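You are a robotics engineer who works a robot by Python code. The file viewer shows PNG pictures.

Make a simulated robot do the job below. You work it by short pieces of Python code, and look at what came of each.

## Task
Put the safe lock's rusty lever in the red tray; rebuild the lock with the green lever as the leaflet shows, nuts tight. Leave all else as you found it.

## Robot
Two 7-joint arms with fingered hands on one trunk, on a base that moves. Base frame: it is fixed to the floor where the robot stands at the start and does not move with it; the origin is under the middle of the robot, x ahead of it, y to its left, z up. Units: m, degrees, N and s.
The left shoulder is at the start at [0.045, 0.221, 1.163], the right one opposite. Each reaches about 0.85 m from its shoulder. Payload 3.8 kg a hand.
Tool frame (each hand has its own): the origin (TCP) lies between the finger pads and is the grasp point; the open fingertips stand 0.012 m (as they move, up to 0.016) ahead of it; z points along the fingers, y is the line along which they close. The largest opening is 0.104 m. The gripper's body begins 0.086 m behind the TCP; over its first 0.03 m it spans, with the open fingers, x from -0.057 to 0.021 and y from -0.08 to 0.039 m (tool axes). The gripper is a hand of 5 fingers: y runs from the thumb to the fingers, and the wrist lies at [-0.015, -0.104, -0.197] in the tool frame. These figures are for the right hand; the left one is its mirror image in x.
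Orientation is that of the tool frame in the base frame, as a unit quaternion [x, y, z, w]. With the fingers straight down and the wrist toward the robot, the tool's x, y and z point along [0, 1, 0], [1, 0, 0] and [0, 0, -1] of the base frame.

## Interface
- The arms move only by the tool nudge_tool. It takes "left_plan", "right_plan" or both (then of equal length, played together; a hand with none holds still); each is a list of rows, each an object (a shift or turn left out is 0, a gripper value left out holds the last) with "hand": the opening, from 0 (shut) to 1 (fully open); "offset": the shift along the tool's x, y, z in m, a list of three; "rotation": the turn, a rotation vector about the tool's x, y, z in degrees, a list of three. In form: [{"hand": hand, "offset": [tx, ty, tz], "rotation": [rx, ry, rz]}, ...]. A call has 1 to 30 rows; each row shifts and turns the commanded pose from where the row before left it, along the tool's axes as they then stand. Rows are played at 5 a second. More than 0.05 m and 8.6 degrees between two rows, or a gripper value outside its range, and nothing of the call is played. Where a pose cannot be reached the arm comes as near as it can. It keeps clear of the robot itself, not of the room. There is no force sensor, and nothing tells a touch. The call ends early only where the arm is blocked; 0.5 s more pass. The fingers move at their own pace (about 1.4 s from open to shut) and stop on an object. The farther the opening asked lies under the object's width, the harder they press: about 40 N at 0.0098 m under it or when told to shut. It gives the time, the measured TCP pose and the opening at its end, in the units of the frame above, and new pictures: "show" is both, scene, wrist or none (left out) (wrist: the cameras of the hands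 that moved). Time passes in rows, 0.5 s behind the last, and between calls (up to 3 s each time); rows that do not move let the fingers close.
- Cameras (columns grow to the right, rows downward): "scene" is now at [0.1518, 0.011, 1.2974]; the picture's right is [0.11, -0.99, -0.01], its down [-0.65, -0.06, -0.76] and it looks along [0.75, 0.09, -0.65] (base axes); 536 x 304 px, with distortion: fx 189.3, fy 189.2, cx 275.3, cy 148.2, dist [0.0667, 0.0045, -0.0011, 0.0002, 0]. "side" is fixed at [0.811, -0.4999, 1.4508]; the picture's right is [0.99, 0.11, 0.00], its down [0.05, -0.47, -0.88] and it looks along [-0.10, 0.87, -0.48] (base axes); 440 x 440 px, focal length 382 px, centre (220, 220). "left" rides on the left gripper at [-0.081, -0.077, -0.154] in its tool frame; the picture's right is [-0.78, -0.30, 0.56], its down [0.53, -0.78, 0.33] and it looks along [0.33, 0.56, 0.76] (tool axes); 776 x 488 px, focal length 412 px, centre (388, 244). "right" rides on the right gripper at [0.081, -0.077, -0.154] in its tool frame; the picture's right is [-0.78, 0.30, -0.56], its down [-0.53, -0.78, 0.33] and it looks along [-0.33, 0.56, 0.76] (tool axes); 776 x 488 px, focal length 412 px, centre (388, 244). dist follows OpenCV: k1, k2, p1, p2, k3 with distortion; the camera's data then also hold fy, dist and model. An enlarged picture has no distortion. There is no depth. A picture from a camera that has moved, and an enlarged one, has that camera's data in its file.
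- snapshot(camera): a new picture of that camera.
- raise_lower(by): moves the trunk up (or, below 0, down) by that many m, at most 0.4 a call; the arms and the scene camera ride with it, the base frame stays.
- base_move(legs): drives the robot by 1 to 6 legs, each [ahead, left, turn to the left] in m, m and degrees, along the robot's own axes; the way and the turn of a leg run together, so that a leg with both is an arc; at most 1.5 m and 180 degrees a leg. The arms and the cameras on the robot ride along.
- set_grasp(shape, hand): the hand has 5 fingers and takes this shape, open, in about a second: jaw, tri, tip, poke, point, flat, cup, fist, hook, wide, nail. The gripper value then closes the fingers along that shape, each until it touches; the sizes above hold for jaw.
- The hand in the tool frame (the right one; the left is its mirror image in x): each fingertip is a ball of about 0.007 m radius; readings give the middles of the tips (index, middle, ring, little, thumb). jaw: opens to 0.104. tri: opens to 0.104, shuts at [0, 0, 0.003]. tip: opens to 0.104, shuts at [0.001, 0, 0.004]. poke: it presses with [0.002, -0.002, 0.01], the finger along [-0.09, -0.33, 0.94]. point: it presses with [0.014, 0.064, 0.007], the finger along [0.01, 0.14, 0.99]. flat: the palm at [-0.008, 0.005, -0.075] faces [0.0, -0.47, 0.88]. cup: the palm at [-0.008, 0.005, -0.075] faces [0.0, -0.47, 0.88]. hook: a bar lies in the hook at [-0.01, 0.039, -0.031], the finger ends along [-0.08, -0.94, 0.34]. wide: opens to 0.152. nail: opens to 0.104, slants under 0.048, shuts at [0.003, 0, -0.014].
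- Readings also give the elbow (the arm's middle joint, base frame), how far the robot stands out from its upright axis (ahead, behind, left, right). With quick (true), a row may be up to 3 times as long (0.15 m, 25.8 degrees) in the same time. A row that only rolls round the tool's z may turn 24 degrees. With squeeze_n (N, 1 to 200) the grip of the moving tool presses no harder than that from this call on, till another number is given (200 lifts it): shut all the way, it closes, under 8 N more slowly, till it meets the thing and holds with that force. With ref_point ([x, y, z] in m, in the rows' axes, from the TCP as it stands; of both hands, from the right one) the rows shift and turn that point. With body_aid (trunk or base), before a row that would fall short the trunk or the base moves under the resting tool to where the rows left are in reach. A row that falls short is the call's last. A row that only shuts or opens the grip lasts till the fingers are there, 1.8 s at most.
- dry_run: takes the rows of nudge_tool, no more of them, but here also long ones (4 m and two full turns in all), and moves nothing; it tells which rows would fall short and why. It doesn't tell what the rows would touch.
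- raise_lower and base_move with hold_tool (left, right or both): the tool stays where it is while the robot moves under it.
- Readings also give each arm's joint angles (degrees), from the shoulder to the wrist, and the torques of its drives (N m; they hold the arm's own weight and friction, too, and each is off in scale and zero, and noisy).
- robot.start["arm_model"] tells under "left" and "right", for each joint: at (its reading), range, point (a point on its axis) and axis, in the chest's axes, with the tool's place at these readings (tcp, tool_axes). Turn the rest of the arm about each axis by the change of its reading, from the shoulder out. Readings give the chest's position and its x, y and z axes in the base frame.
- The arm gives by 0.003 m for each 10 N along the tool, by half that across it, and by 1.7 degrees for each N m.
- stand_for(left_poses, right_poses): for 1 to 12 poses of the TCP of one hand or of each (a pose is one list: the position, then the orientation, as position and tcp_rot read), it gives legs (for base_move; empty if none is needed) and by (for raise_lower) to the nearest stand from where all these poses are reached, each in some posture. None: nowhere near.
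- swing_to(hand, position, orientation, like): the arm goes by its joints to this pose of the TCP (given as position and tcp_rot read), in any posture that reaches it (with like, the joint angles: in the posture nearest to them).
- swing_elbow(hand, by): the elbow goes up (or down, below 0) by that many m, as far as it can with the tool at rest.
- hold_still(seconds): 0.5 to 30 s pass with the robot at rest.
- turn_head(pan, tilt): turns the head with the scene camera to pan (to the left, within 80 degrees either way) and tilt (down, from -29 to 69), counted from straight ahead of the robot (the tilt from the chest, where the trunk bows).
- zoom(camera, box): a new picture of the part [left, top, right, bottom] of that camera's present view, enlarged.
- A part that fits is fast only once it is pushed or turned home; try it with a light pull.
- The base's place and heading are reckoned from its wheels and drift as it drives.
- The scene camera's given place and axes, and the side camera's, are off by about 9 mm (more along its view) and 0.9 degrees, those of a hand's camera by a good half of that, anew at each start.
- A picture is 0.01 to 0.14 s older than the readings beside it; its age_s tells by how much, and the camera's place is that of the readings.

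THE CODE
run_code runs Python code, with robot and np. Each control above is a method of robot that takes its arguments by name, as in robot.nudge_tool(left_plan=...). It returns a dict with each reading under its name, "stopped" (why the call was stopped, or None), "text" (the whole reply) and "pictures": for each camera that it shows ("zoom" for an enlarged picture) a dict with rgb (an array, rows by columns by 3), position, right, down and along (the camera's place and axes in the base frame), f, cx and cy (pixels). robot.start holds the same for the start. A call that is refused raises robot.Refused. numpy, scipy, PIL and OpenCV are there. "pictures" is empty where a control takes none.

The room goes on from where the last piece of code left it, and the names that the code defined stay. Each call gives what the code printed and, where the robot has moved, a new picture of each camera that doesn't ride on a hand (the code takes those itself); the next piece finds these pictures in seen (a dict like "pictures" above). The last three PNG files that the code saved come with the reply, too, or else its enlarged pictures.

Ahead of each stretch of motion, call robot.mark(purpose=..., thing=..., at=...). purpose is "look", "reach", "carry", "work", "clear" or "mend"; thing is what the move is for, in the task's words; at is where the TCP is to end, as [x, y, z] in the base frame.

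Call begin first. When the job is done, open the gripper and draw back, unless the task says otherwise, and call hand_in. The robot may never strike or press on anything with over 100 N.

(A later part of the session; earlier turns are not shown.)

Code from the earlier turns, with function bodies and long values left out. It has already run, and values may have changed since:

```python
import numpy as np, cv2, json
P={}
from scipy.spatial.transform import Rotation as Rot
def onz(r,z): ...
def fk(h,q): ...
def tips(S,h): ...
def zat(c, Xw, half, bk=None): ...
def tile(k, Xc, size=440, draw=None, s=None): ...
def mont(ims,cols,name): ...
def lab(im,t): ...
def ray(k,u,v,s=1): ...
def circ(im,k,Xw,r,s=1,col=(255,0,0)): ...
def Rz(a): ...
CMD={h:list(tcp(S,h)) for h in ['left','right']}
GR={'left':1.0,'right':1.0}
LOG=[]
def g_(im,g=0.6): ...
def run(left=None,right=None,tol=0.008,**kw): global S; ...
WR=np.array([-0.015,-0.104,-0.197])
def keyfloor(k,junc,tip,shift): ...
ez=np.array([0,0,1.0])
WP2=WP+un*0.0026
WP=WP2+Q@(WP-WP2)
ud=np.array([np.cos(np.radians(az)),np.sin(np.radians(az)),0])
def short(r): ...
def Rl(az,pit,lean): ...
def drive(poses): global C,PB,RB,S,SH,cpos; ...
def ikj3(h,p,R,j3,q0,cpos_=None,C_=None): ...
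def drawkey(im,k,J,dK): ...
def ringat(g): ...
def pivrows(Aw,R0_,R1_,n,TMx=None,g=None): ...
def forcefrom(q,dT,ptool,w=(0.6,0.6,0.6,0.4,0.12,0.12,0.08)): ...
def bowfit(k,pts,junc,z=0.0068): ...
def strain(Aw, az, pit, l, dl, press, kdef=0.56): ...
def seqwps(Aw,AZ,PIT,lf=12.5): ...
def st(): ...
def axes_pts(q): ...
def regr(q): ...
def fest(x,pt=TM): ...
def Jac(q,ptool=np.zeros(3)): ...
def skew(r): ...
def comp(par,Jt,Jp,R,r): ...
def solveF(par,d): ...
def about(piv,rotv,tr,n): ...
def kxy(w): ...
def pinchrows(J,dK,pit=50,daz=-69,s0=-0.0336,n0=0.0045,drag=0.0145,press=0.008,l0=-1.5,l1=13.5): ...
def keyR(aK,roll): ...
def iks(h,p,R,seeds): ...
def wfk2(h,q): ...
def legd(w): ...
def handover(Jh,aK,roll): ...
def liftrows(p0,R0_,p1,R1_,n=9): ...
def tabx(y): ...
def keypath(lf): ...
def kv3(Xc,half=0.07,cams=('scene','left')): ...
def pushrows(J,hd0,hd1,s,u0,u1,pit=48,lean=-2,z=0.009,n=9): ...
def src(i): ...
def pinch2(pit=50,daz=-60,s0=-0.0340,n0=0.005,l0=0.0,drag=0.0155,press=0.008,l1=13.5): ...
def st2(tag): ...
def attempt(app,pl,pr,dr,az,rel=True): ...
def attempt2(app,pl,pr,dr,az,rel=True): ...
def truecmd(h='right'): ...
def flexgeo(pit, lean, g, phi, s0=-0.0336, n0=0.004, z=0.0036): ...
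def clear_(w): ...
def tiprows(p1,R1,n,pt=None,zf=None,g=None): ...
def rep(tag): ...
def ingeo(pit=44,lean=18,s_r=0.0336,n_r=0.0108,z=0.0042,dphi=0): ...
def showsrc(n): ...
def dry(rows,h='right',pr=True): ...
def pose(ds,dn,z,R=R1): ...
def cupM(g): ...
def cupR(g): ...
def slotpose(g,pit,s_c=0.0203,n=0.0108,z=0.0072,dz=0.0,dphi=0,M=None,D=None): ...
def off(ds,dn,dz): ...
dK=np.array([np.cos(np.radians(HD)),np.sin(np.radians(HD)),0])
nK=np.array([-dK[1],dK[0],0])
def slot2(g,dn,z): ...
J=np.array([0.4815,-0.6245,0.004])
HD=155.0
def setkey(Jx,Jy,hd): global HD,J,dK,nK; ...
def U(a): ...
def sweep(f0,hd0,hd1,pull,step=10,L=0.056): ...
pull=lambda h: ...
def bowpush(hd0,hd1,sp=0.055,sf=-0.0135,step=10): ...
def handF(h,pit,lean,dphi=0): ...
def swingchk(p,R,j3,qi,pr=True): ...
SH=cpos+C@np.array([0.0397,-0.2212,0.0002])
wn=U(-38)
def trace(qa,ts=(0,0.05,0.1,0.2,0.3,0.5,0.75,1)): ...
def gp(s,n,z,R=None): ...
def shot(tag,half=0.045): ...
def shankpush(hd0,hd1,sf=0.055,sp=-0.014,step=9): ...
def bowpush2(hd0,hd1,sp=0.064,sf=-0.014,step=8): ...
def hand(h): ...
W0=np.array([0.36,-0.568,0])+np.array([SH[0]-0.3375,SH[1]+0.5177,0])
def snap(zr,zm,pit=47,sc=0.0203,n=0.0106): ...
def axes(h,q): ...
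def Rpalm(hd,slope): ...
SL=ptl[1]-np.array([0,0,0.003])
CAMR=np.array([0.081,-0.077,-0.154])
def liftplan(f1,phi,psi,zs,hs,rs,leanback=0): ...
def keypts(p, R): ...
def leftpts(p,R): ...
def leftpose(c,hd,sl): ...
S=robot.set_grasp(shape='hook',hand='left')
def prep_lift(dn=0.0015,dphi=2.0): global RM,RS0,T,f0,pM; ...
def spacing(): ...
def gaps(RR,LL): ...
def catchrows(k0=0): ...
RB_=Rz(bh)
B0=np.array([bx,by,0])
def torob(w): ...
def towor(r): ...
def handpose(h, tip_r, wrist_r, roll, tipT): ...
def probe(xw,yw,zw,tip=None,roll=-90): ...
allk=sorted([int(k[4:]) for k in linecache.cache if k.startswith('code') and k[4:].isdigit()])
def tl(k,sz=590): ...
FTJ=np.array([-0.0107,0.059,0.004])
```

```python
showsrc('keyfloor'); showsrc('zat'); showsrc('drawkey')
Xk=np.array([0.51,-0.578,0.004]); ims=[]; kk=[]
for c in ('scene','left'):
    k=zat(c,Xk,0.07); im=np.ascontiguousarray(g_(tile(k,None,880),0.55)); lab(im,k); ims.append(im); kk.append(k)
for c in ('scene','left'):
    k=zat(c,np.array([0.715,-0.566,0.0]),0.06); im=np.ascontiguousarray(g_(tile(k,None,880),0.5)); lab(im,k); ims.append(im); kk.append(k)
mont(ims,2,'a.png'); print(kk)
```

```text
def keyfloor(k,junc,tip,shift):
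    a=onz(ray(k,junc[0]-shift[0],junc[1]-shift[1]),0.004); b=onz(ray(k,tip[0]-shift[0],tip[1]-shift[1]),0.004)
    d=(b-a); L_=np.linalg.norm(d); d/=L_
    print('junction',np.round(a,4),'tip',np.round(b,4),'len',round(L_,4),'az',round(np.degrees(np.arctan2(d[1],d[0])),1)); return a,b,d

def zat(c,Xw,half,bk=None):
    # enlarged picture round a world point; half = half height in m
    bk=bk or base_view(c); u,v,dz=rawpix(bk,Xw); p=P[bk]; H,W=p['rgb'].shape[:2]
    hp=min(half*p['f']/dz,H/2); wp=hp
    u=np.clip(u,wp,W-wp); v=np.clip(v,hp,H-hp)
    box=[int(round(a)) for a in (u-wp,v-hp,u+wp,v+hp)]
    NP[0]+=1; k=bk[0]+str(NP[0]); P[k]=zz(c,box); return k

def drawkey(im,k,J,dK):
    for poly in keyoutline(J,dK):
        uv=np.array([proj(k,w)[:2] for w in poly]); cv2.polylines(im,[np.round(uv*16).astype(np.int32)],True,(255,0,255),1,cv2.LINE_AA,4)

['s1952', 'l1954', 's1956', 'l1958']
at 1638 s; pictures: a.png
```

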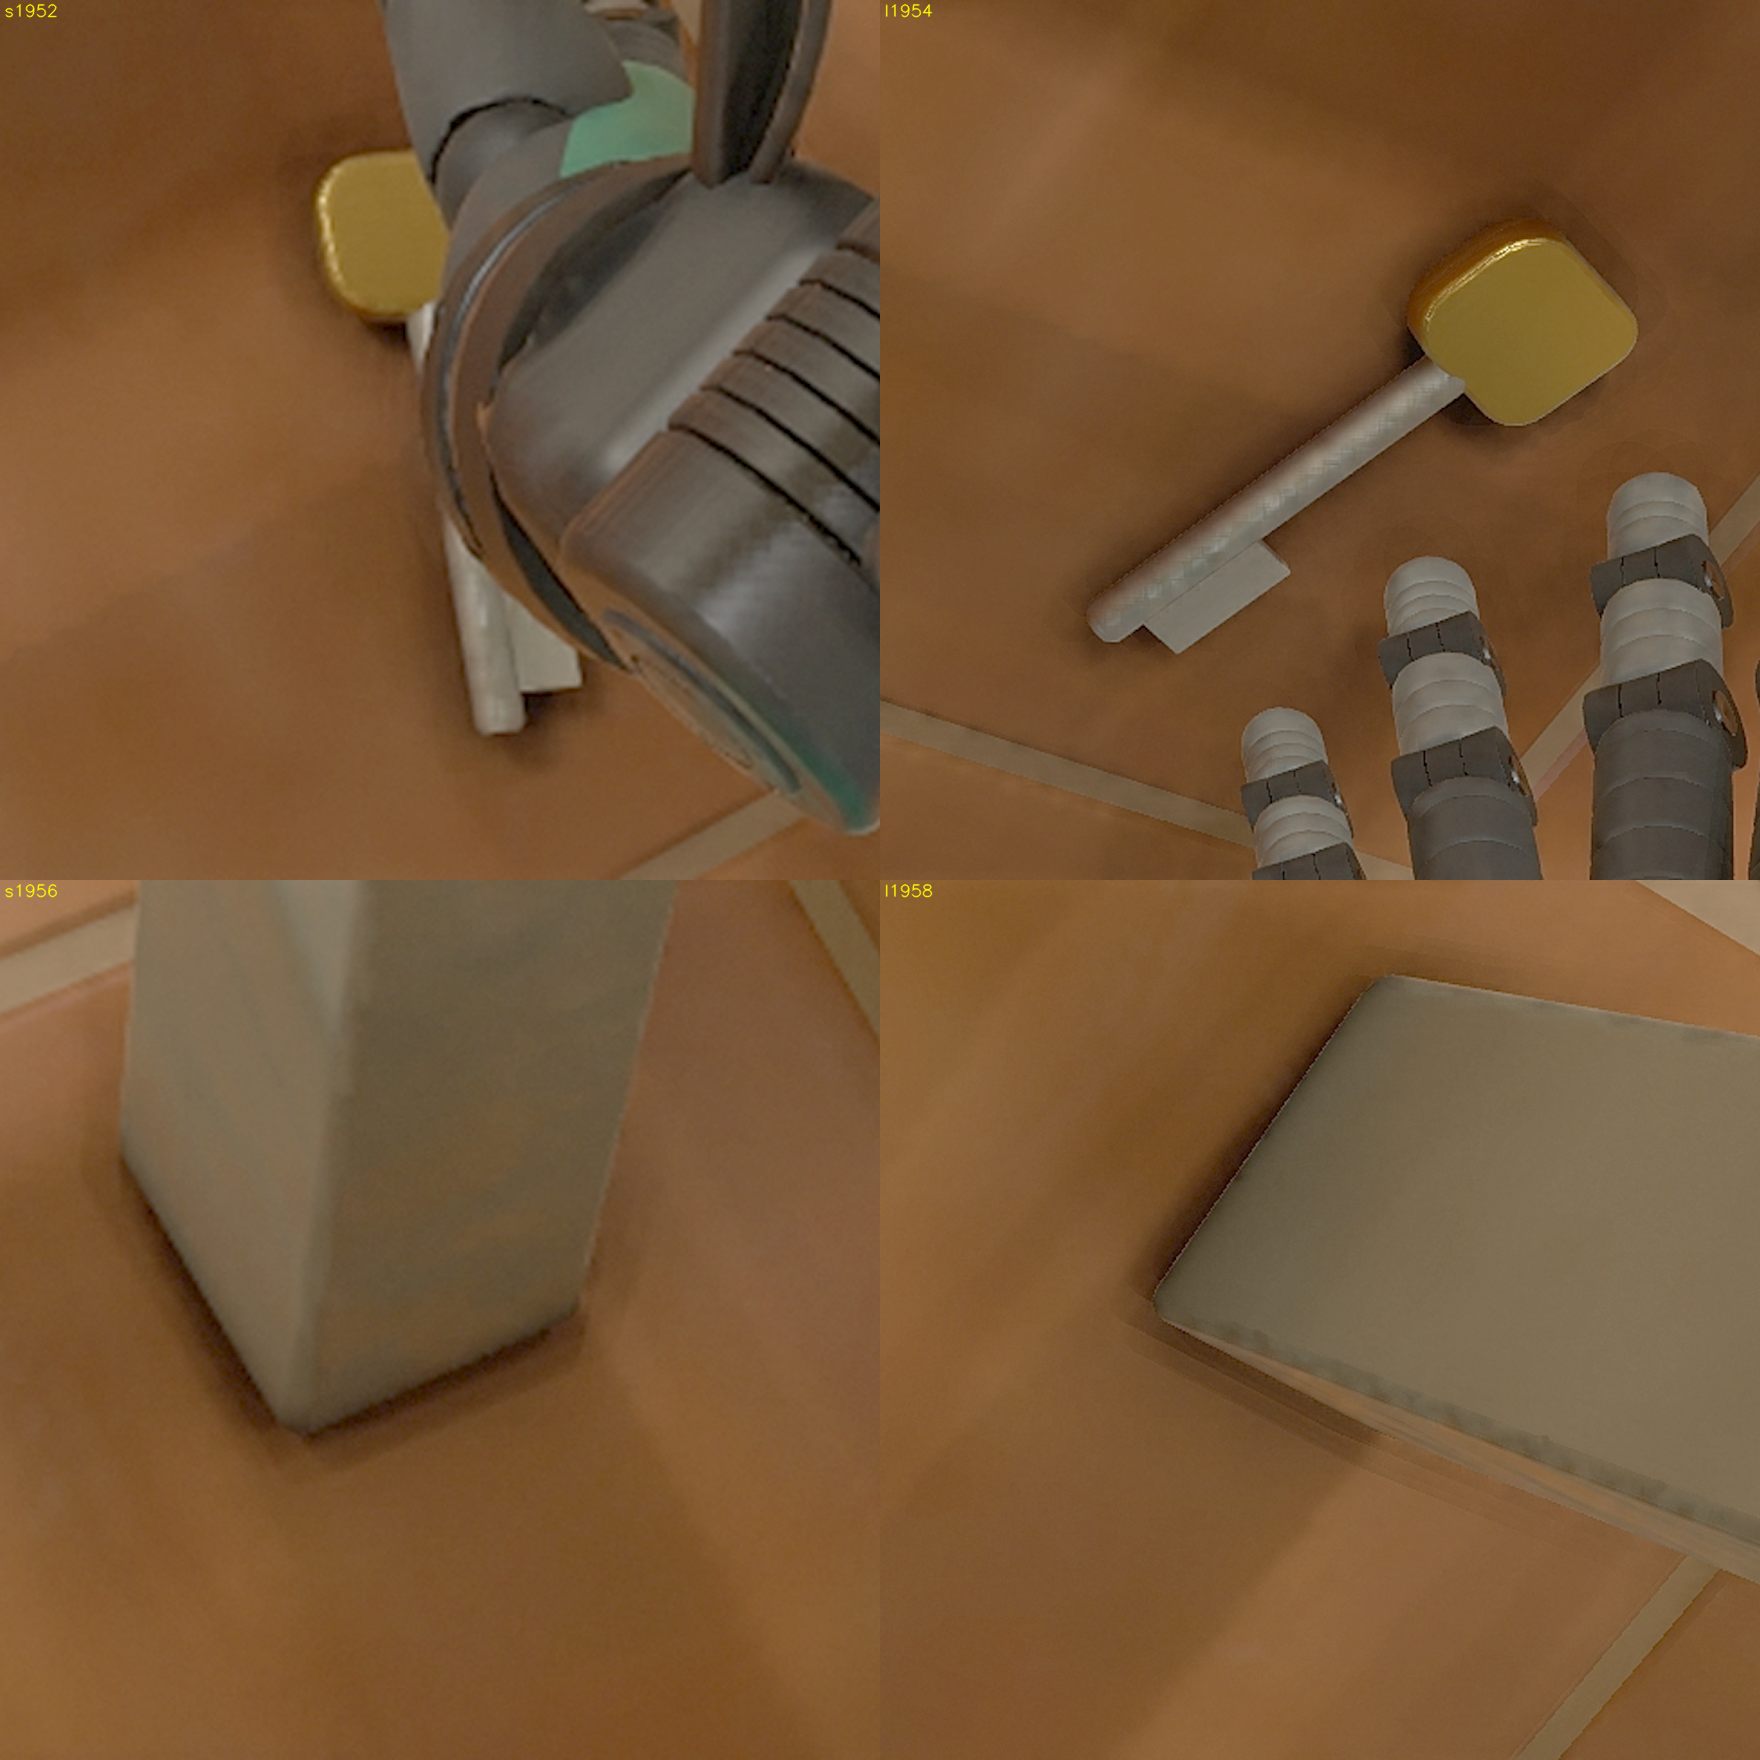

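```python
a1,b1,d1=keyfloor('s1952',(432,312),(500,731),(0,0)); a2,b2,d2=keyfloor('l1954',(566,372),(221,627),(7,-13))
NL=onz(ray('s1956',296,562),0.0); NR=onz(ray('s1956',586,432),0.0); FL=onz(ray('s1956',118,275),0.0)
print(NL,NR,FL,np.linalg.norm(NL-NR),np.degrees(np.arctan2(*(FL-NL)[[1,0]])),np.degrees(np.arctan2(*(NL-NR)[[1,0]])))
NL2=onz(ray('l1958',268-7,428+13),0.0); FL2=onz(ray('l1958',505-7,88+13),0.0); NR2=onz(ray('l1958',505-7,555+13),0.0); print(NL2,NR2,FL2,np.degrees(np.arctan2(*(FL2-NL2)[[1,0]])))
```

```text
junction [ 0.5291 -0.5877  0.004 ] tip [ 0.4646 -0.5662  0.004 ] len 0.068 az 161.6
junction [ 0.5262 -0.5885  0.004 ] tip [ 0.4615 -0.5681  0.004 ] len 0.0679 az 162.5
[ 0.7049 -0.5423  0.    ] [ 0.7076 -0.5852  0.    ] [ 0.7465 -0.5387  0.    ] 0.0430335053531255 4.885776771588544 93.64508668473384
[ 0.7038 -0.544   0.    ] [ 0.7059 -0.5874  0.    ] [ 0.7477 -0.5414  0.    ] 3.433203986364456
at 1638 s; pictures: none, as the robot has not moved
```

```python
setkey(0.5280,-0.5880,162.0)
JI=np.array([0.006,0.059,0.003]); JM=np.array([-0.0107,0.0591,0.0041]); JR=np.array([-0.028,0.06,0.0]); JG=(JI+JM)/2; JT=np.array([0,-0.06,0.002])
UW=3.5; uw=U(UW); nw=U(UW+90); WPK=np.array([0.7058,-0.569,0.0])
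def info(rows,tag=''):
    q=np.array(S['right_joint angles'],float)
    for r in rows:
        q,e=ikj3('right',r[0],r[1],14,q); w=r[0]+r[1]@WR
        print(tag,np.round(r[0]+r[1]@JM,4),'d',round(float(np.linalg.norm(w-SH)),4),'wheel',int((w-W0)@wn*1000),np.round(q).astype(int))
sp_=shankpush(HD,190,sf=0.056,step=7)
for h,f in sp_: f[2]=0.0098
RJ0=Rl(3,44,-2)
f=sp_[0][1]; r_in=[(f-0.006*nK+0.012*ez-RJ0@JI,RJ0,None),(f-0.006*nK+0.005*ez-RJ0@JI,RJ0,None),(f-0.005*nK+0.001*ez-RJ0@JI,RJ0,None)]
r_push=[(f-RJ0@JI,RJ0,None) for h,f in sp_]
h,f=sp_[-1]; d_=U(h); n_=U(h+90); Jp=f-0.056*d_+0.0095*n_; tipP=Jp+0.0685*d_; print('pred J',Jp,'tip',tipP)
def gp(s,n,z): x=tipP+s*d_+n*n_; x[2]=z; return (x-RJ0@JG,RJ0,None)
r_back=[gp(-0.004,-0.021,0.0105),gp(0.008,-0.020,0.011),gp(0.014,-0.012,0.011),gp(0.015,-0.003,0.0105),gp(0.014,0.0,0.0098)]
info(r_in[:1]+r_push[::2]+r_back[1::2]+r_back[-1:])
CMD['right']=list(truecmd()); r_app=tiprows(r_in[0][0],RJ0,9,pt=JI)
print([round(float((r[0]+r[1]@x)[2]),3) for r in r_app for x in (JR,)],short(dry(r_app+r_in[1:]+r_push+r_back,pr=False)))
```

```text
pred J [ 0.5274 -0.594   0.0098] tip [ 0.4599 -0.6059  0.0098]
 [ 0.4796 -0.5385  0.0215] d 0.6021 wheel 62 [ 22   0  14  38  12 -23 160]
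 [ 0.4777 -0.5442  0.0095] d 0.6138 wheel 64 [ 28   2  14  26  18 -18 154]
 [ 0.472  -0.5604  0.0095] d 0.614 wheel 69 [ 27   3  14  26  24 -18 149]
 [ 0.4704 -0.5776  0.0095] d 0.6155 wheel 79 [ 28   5  14  23  30 -17 143]
 [ 0.4485 -0.5792  0.0109] d 0.611 wheel 62 [ 23   4  14  30  30 -18 144]
 [ 0.4445 -0.5971  0.0104] d 0.6133 wheel 70 [ 23   6  14  27  37 -18 137]
 [ 0.4461 -0.5999  0.0097] d 0.6146 wheel 73 [ 24   7  14  25  39 -18 135]
[0.034, 0.033, 0.032, 0.03, 0.029, 0.028, 0.027, 0.025, 0.024] OK
at 1638 s; pictures: scene, side
```

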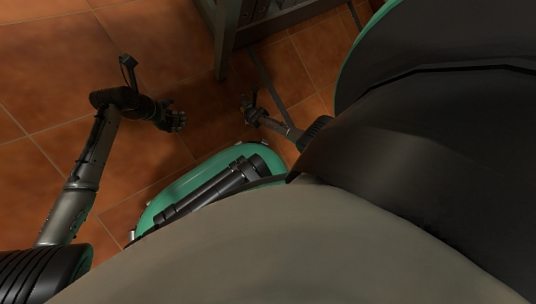

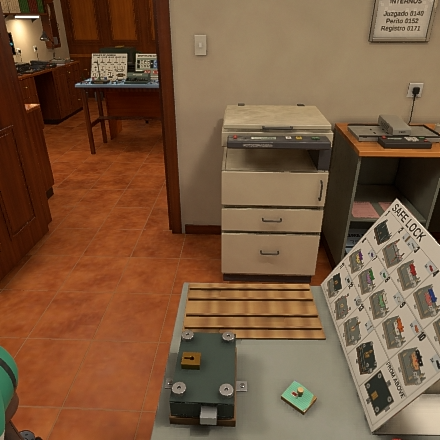

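```python
robot.mark(purpose='mend',thing='key',at=[float(a) for a in r_back[-1][0]])
S=robot.set_grasp(shape='jaw',hand='right'); GR['right']=1.0; print(S['stopped'],S['right_fingertips'])
CMD['right']=list(truecmd()); r_app=tiprows(r_in[0][0],RJ0,9,pt=JI)
up=lambda rows,d:[(p+d*ez,R,g) for p,R,g in rows]
rows=r_app+r_in[1:]+up(r_push,0.0004)+r_back
run(right=rows); T=st2('turn')
setkey(Jp[0],Jp[1],190.0)
def kv4(Xc,half=0.07,cams=('scene','left','right'),sz=590,draw=True,fn='a.png'):
    T=tips(S,'right'); ims=[]; ks=[]
    for c in cams:
        kk=zat(c,Xc,half); im=np.ascontiguousarray(g_(tile(kk,None,sz),0.55)); lab(im,kk)
        if draw: drawkey(im,kk,J,dK)
        for i in (0,1,2): circ(im,kk,T[i],0.007,1,(0,255,255))
        ims.append(im); ks.append(kk)
    mont(ims,2 if sz>600 else 3,fn); return ks
print(kv4(J+0.03*dK,0.07,sz=880))
```

```text
None [[0.0071, 0.0599, 0.0021], [-0.012, 0.0633, 0.0038], [-0.0281, 0.0613, -0.001], [-0.0452, 0.0607, -0.0216], [0.0047, -0.0545, 0.003]]
Traceback (most recent call last):
  File "code642", line 6, in <module>
    run(right=rows); T=st2('turn')
    ~~~^^^^^^^^^^^^
  File "code163", line 10, in run
    _run0(**{h:pl[h][i:i+sz] for h in pl},**kw)
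    ~~~~~^^^^^^^^^^^^^^^^^^^^^^^^^^^^^^^^^^^^^^
  File "code38", line 10, in run
    S=robot.nudge_tool(**args,**kw)
Refused: row 5 steps farther than a row can; nothing moved
at 1639 s; pictures: scene, side
```

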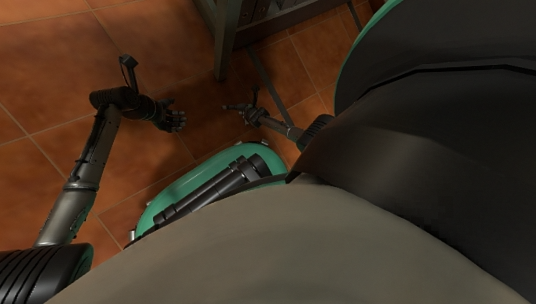

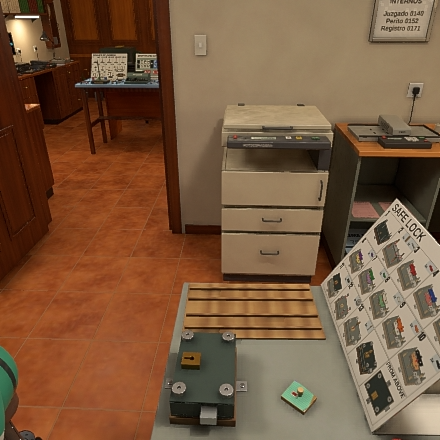

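```python
r_app=tiprows(r_in[0][0],RJ0,10,pt=JI)
rows=r_app+r_in[1:]+up(r_push,0.0004)+r_back
run(right=rows); T=st2('turn'); print(S['right_fingertips'])
setkey(Jp[0],Jp[1],190.0)
def kv4(Xc,half=0.07,cams=('scene','left','right'),sz=590,draw=True,fn='a.png'):
    T=tips(S,'right'); ims=[]; ks=[]
    for c in cams:
        kk=zat(c,Xc,half); im=np.ascontiguousarray(g_(tile(kk,None,sz),0.55)); lab(im,kk)
        if draw: drawkey(im,kk,J,dK)
        for i in (0,1,2): circ(im,kk,T[i],0.007,1,(0,255,255))
        ims.append(im); ks.append(kk)
    mont(ims,2 if sz>600 else 3,fn); return ks
print(kv4(J+0.03*dK,0.07,sz=880))
```

```text
right t=1643.8 cmd=[ 0.4863 -0.6101  0.0533] err_mm=[-0.4 -0.1 -0.4] err_deg=[ 0.1  -0.07  0.03] w=0.0989 q=[22.6, 7.0, 11.7, 28.4, 37.8, -18.4, 138.8] tq=[1.25, 4.02, 1.63, 1.71, -0.26, 0.11, 0.13] stopped=None
turn tool mid [-0.0109, 0.0588, 0.0039] ring [-0.0274, 0.0601, 0.0] sp 17.0 | mid (74.6, 36.7, 9.6) ring (83.9, 22.6, 12.1) | lean -2.1 pitch 44.1
[[0.0062, 0.0582, 0.0033], [-0.0109, 0.0588, 0.0039], [-0.0274, 0.0601, 0.0], [-0.0434, 0.0571, -0.0187], [-0.0003, -0.0589, 0.0016]]
['s1960', 'l1962', 'r1964']
at 1644 s; pictures: scene, side, a.png
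```

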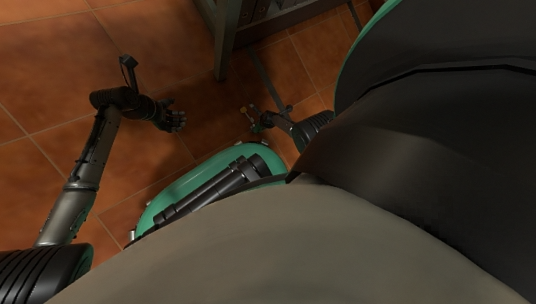

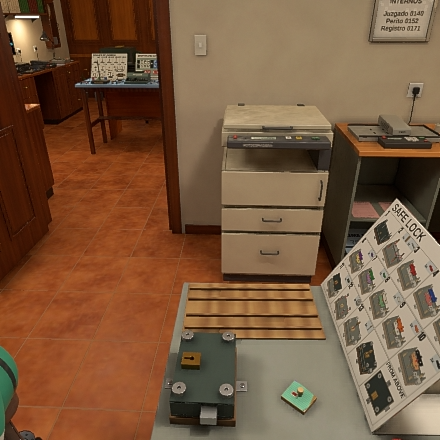

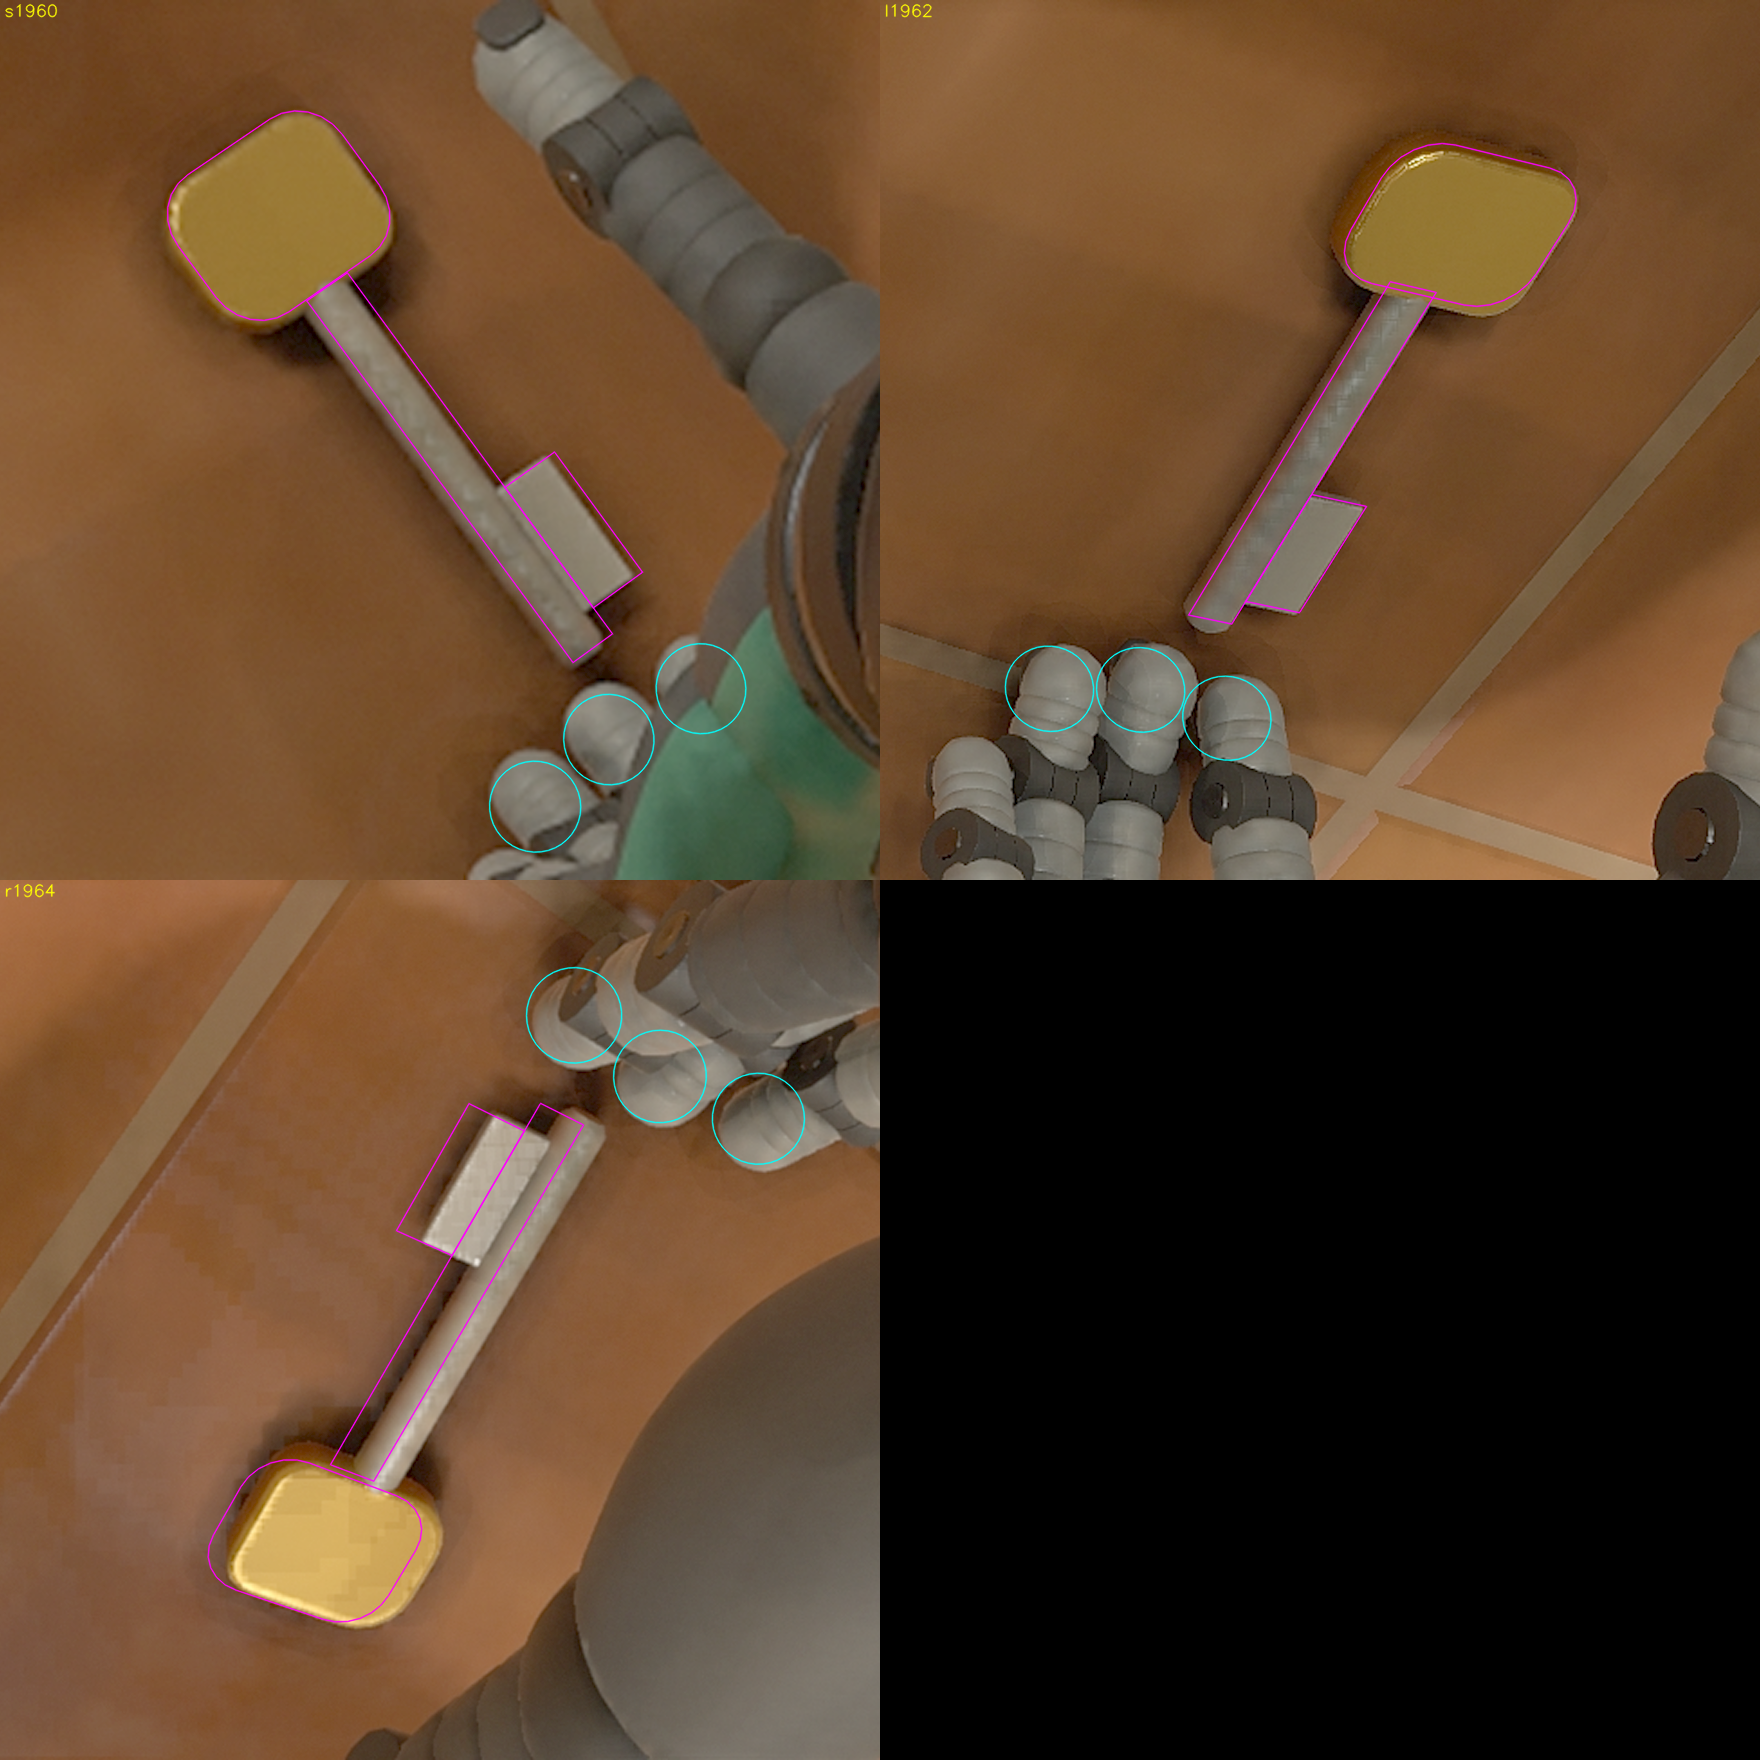

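```python
def drv(dv,dh=0.0):
    global W0,SL,wn,RB_,B0
    bx,by,bh=S['robot x, y, heading']; drive([[bx+dv[0],by+dv[1],bh+dh]])
    bx,by,bh=S['robot x, y, heading']; RB_=Rz(bh); B0=np.array([bx,by,0]); W0=towor([0.1699,-0.2749,0]); wn=U(bh-45.7); SL=towor([0.1531,0.2203,0.8693])
def keyfromgroove(hd,gap=0.003):
    T=tips(S,'right'); g=(T[0]+T[1])/2; setkey(0,0,hd); setkey(*(g-(0.0685+gap)*dK)[:2],hd)
dv=0.072*U(12.5)
robot.mark(purpose='mend',thing='key',at=[float(a) for a in CMD['right'][0]+dv])
cm0=[x.copy() for x in CMD['right']]; drv(dv); keyfromgroove(190); st2('push'); print(J)
print(kv4(J+0.02*dK,0.07,sz=880))
```

```text
[[0.0717, 0.0062, 0.0]] None [0.2308, -0.295, 7.3] [0.501, 0.339, 0.356, 0.378] 1648.6
push tool mid [-0.0109, 0.0588, 0.0039] ring [-0.0274, 0.0601, 0.0] sp 17.0 | mid (70.5, -8.5, 10.0) ring (72.1, -25.2, 12.5) | lean -2.0 pitch 43.9
[ 0.5864 -0.5802  0.004 ]
['s1966', 'l1968', 'r1970']
at 1649 s; pictures: scene, side, a.png
```

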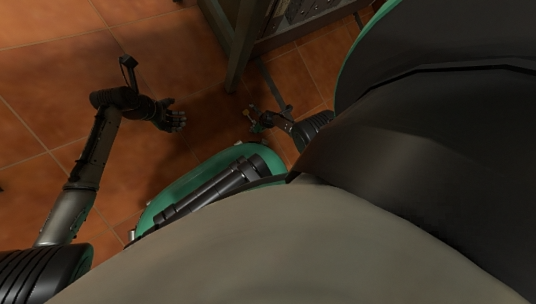

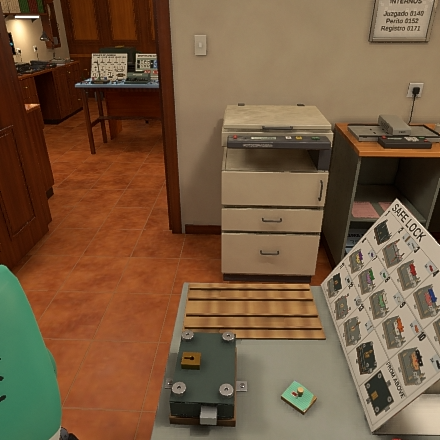

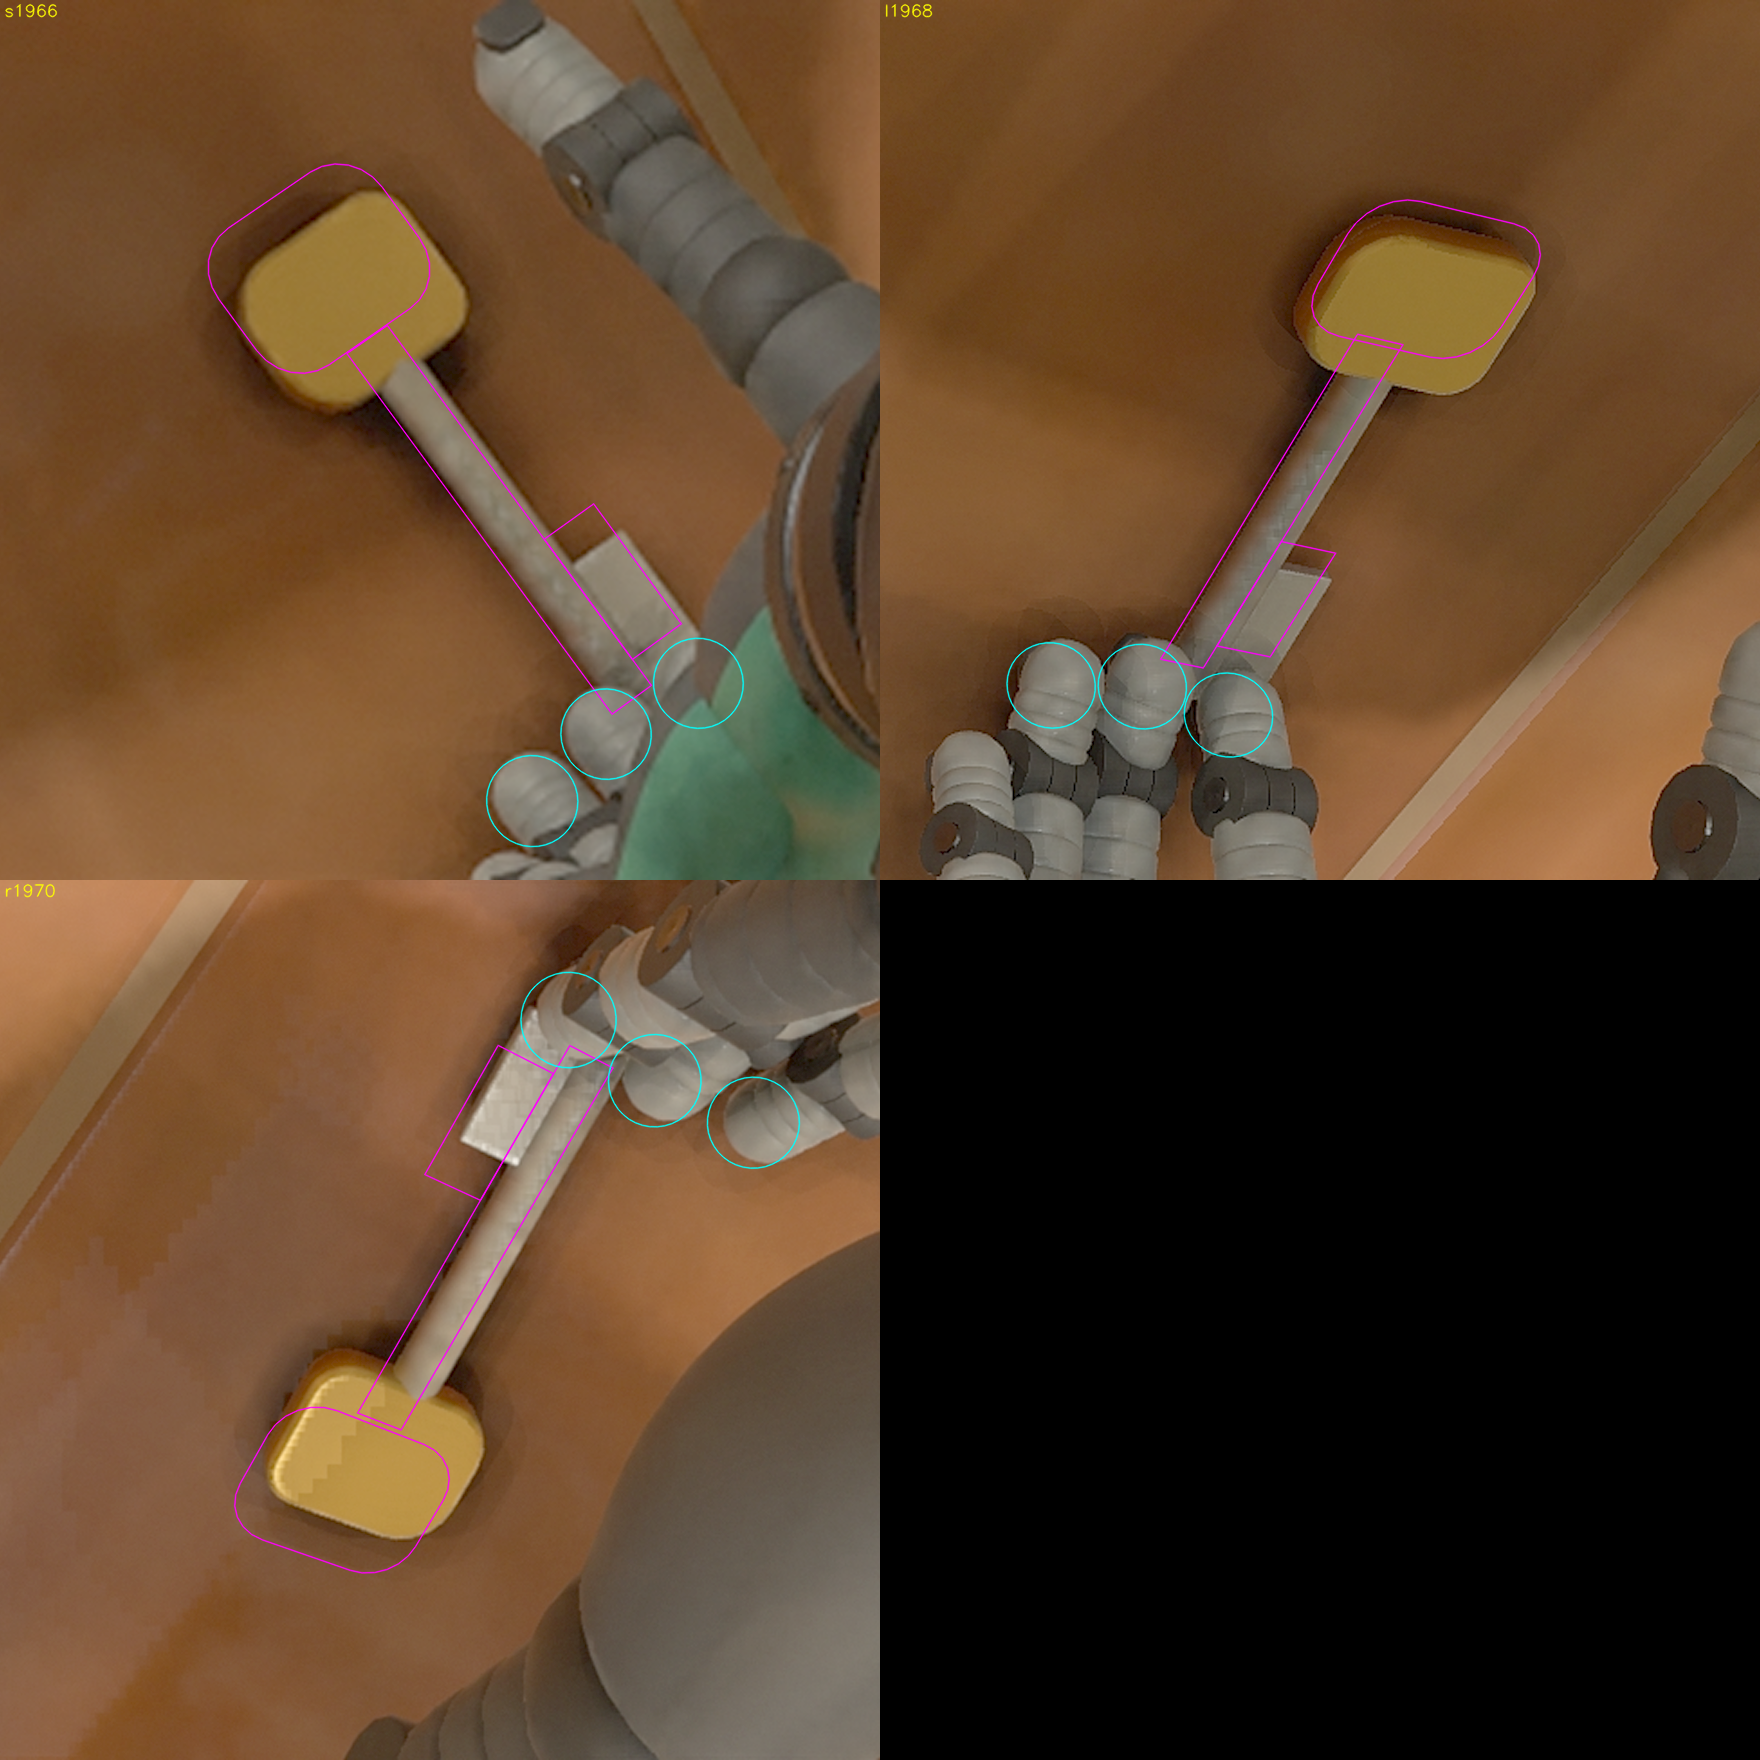

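```python
keyfromgroove(189.3,-0.004); print(J)
dv=0.085*U(10.5); p,R=CMD['right']; print('thumb then',p+R@JT+dv,'cam',p+R@CAMR+dv)
robot.mark(purpose='mend',thing='key',at=[float(a) for a in CMD['right'][0]+dv])
drv(dv); keyfromgroove(187,-0.004); st2('push'); print(J,S['stopped'])
print(kv4(J+0.012*dK,0.075,sz=880))
```

```text
[ 0.5796 -0.5822  0.004 ]
thumb then [ 0.684  -0.578   0.0932] cam [ 0.5928 -0.6682  0.2145]
[[0.0849, 0.0047, 0.0]] None [0.3127, -0.2828, 7.6] [0.501, 0.392, 0.354, 0.378] 1652.2
push tool mid [-0.0112, 0.0591, 0.0029] ring [-0.0274, 0.0601, 0.0] sp 16.5 | mid (63.1, -8.6, 10.2) ring (64.7, -24.9, 12.2) | lean -2.0 pitch 43.9
[ 0.6634 -0.5697  0.004 ] None
['s1972', 'l1974', 'r1976']
at 1652 s; pictures: scene, side, a.png
```

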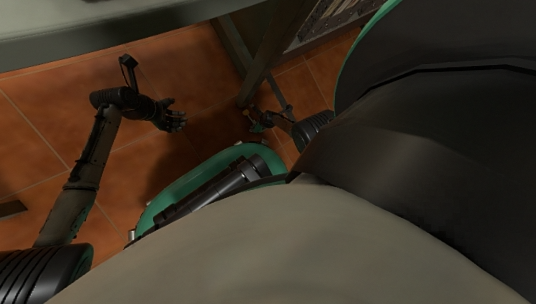

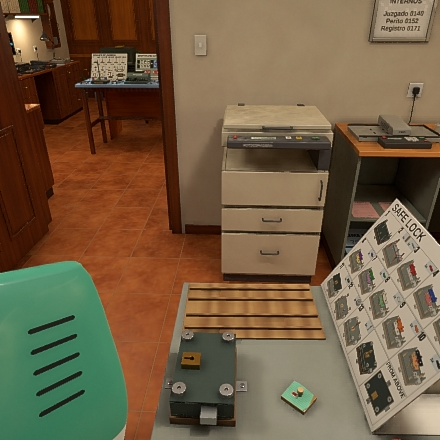

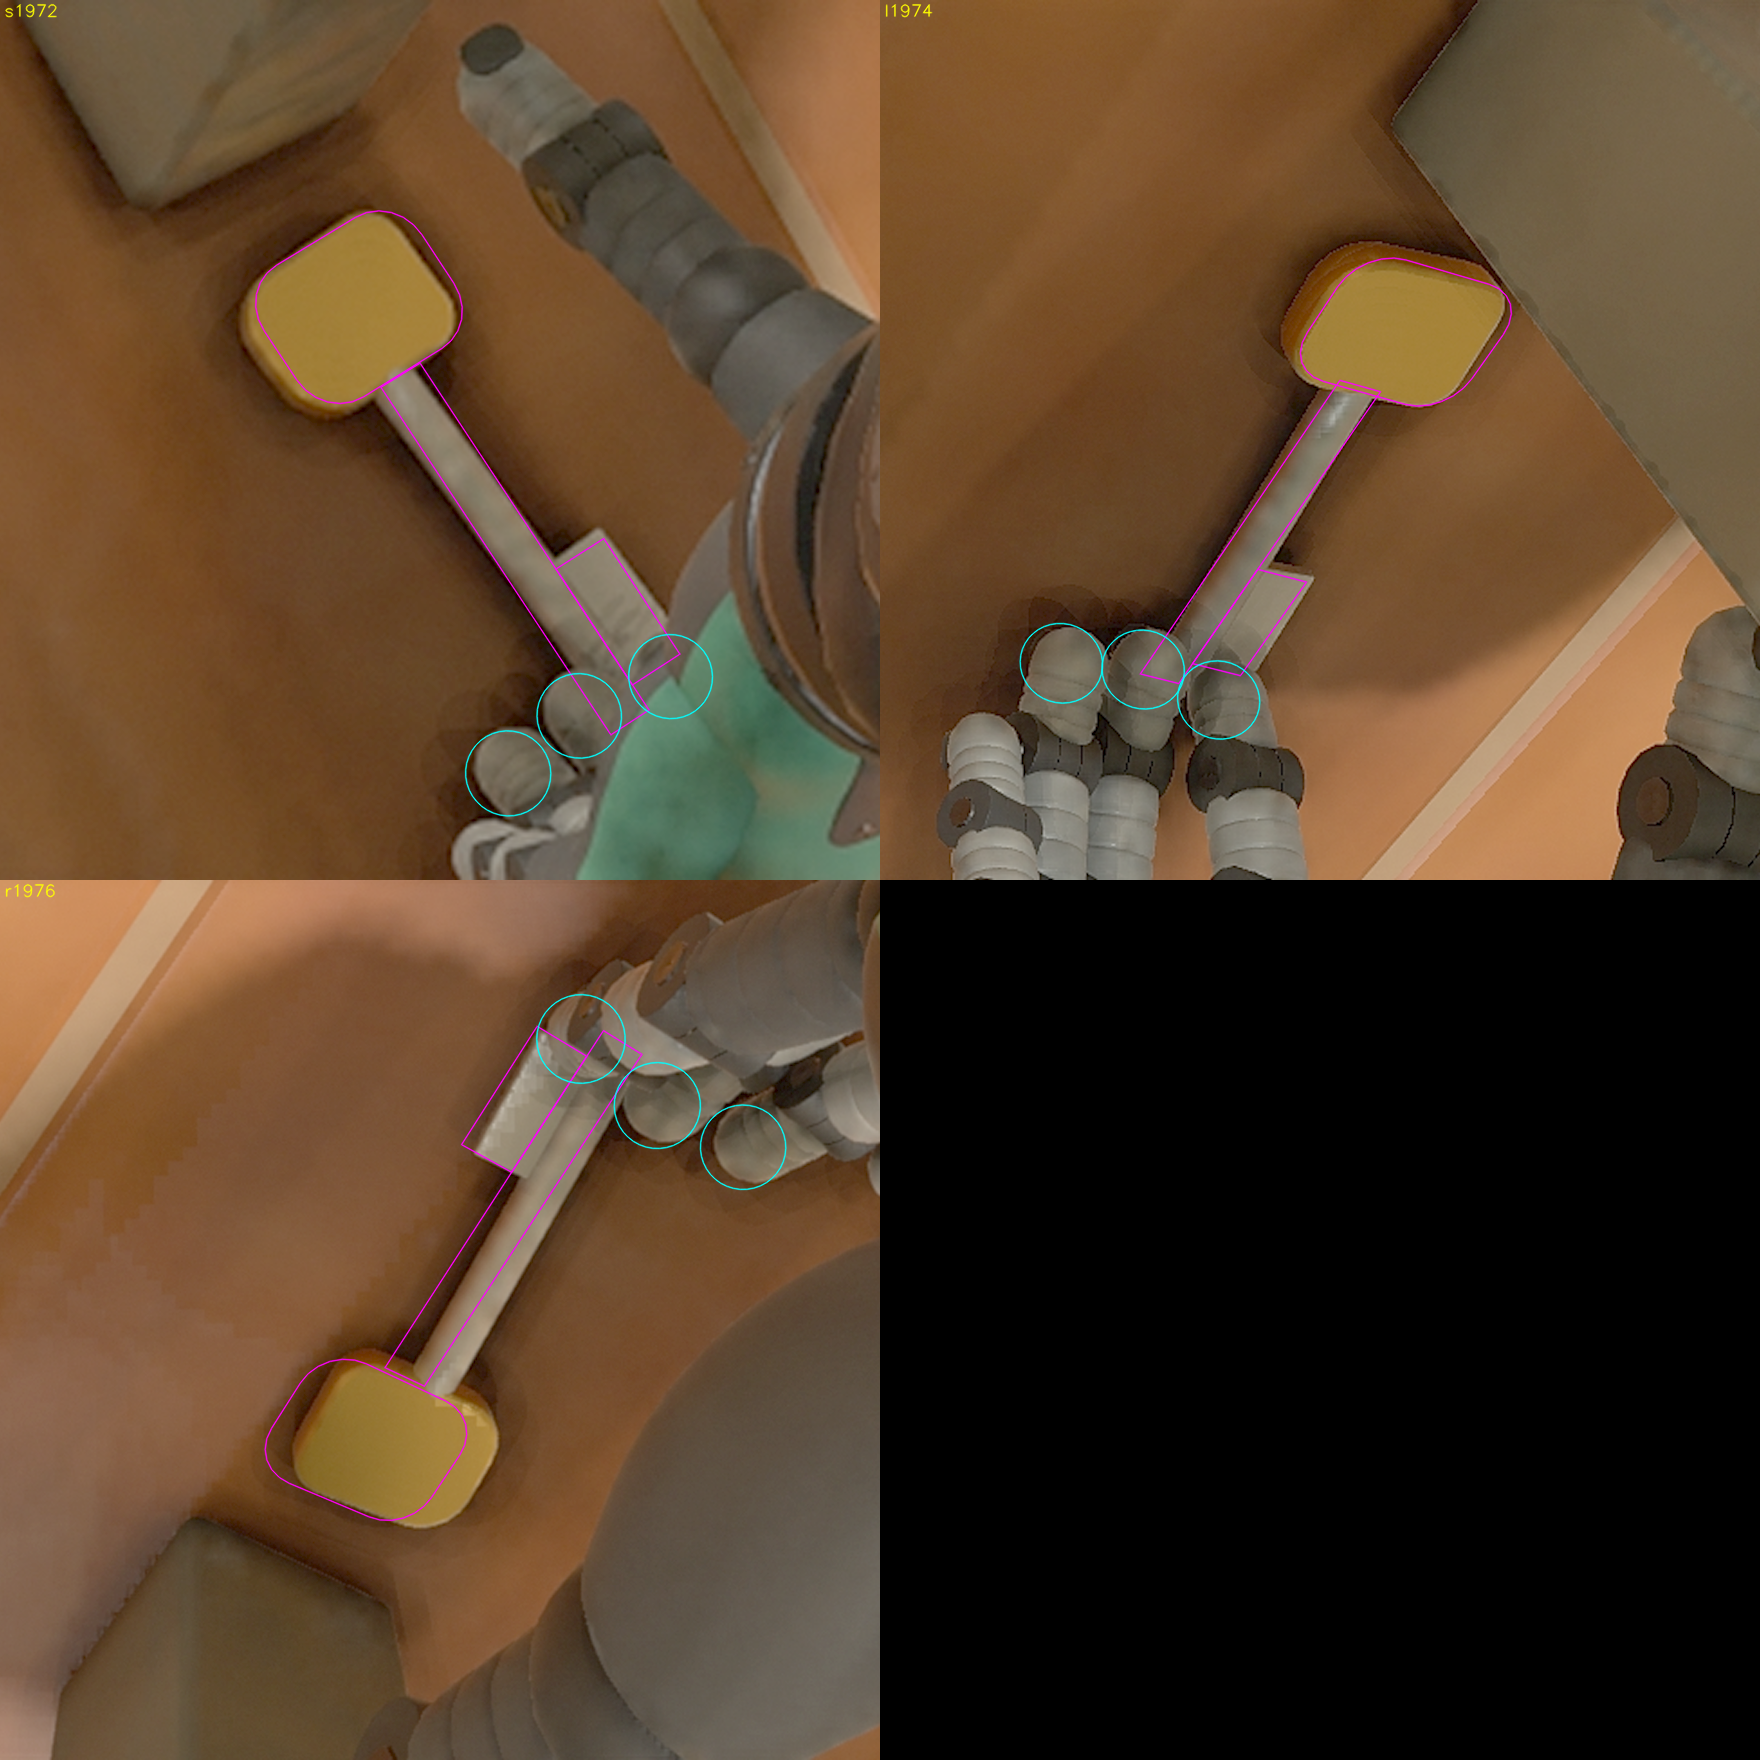

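```python
def fl(k,uv,off,z): return onz(ray(k,uv[0]-off[0],uv[1]-off[1]),z)
oS,oL,oR=(3,-6),(6,2),(11,1)
for k,o,ju,ax in (('s1972',oS,(394,383),(596,664)),('l1974',oL,(473,392),(335,613)),('r1976',oR,(433,508),(590,228))):
    a=fl(k,ju,o,0.004); b=fl(k,ax,o,0.004); print(k,np.round(a,4),round(np.degrees(np.arctan2(*(b-a)[[1,0]]))%360,1))
for k,o,uv,nm in (('s1972',oS,(143,211),'NL'),('s1972',oS,(356,108),'NR'),('l1974',oL,(511,122),'NL'),('r1976',oR,(189,634),'NR'),('r1976',oR,(391,722),'NL')):
    print(k,nm,np.round(fl(k,uv,o,0.0),4))
print('SH',SH,'W0',W0)
```

```text
s1972 [ 0.6619 -0.5672  0.004 ] 189.4
l1974 [ 0.6617 -0.5683  0.004 ] 189.6
r1976 [ 0.6633 -0.5658  0.004 ] 191.1
s1972 NL [ 0.7045 -0.5433  0.    ]
s1972 NR [ 0.7061 -0.5841  0.    ]
l1974 NL [ 0.7055 -0.5428  0.    ]
r1976 NR [ 0.7075 -0.5844  0.    ]
r1976 NL [ 0.7038 -0.5425  0.    ]
SH [ 0.4931 -0.4817  0.8711] W0 [ 0.5175 -0.5328  0.    ]
at 1652 s; pictures: none, as the robot has not moved
```

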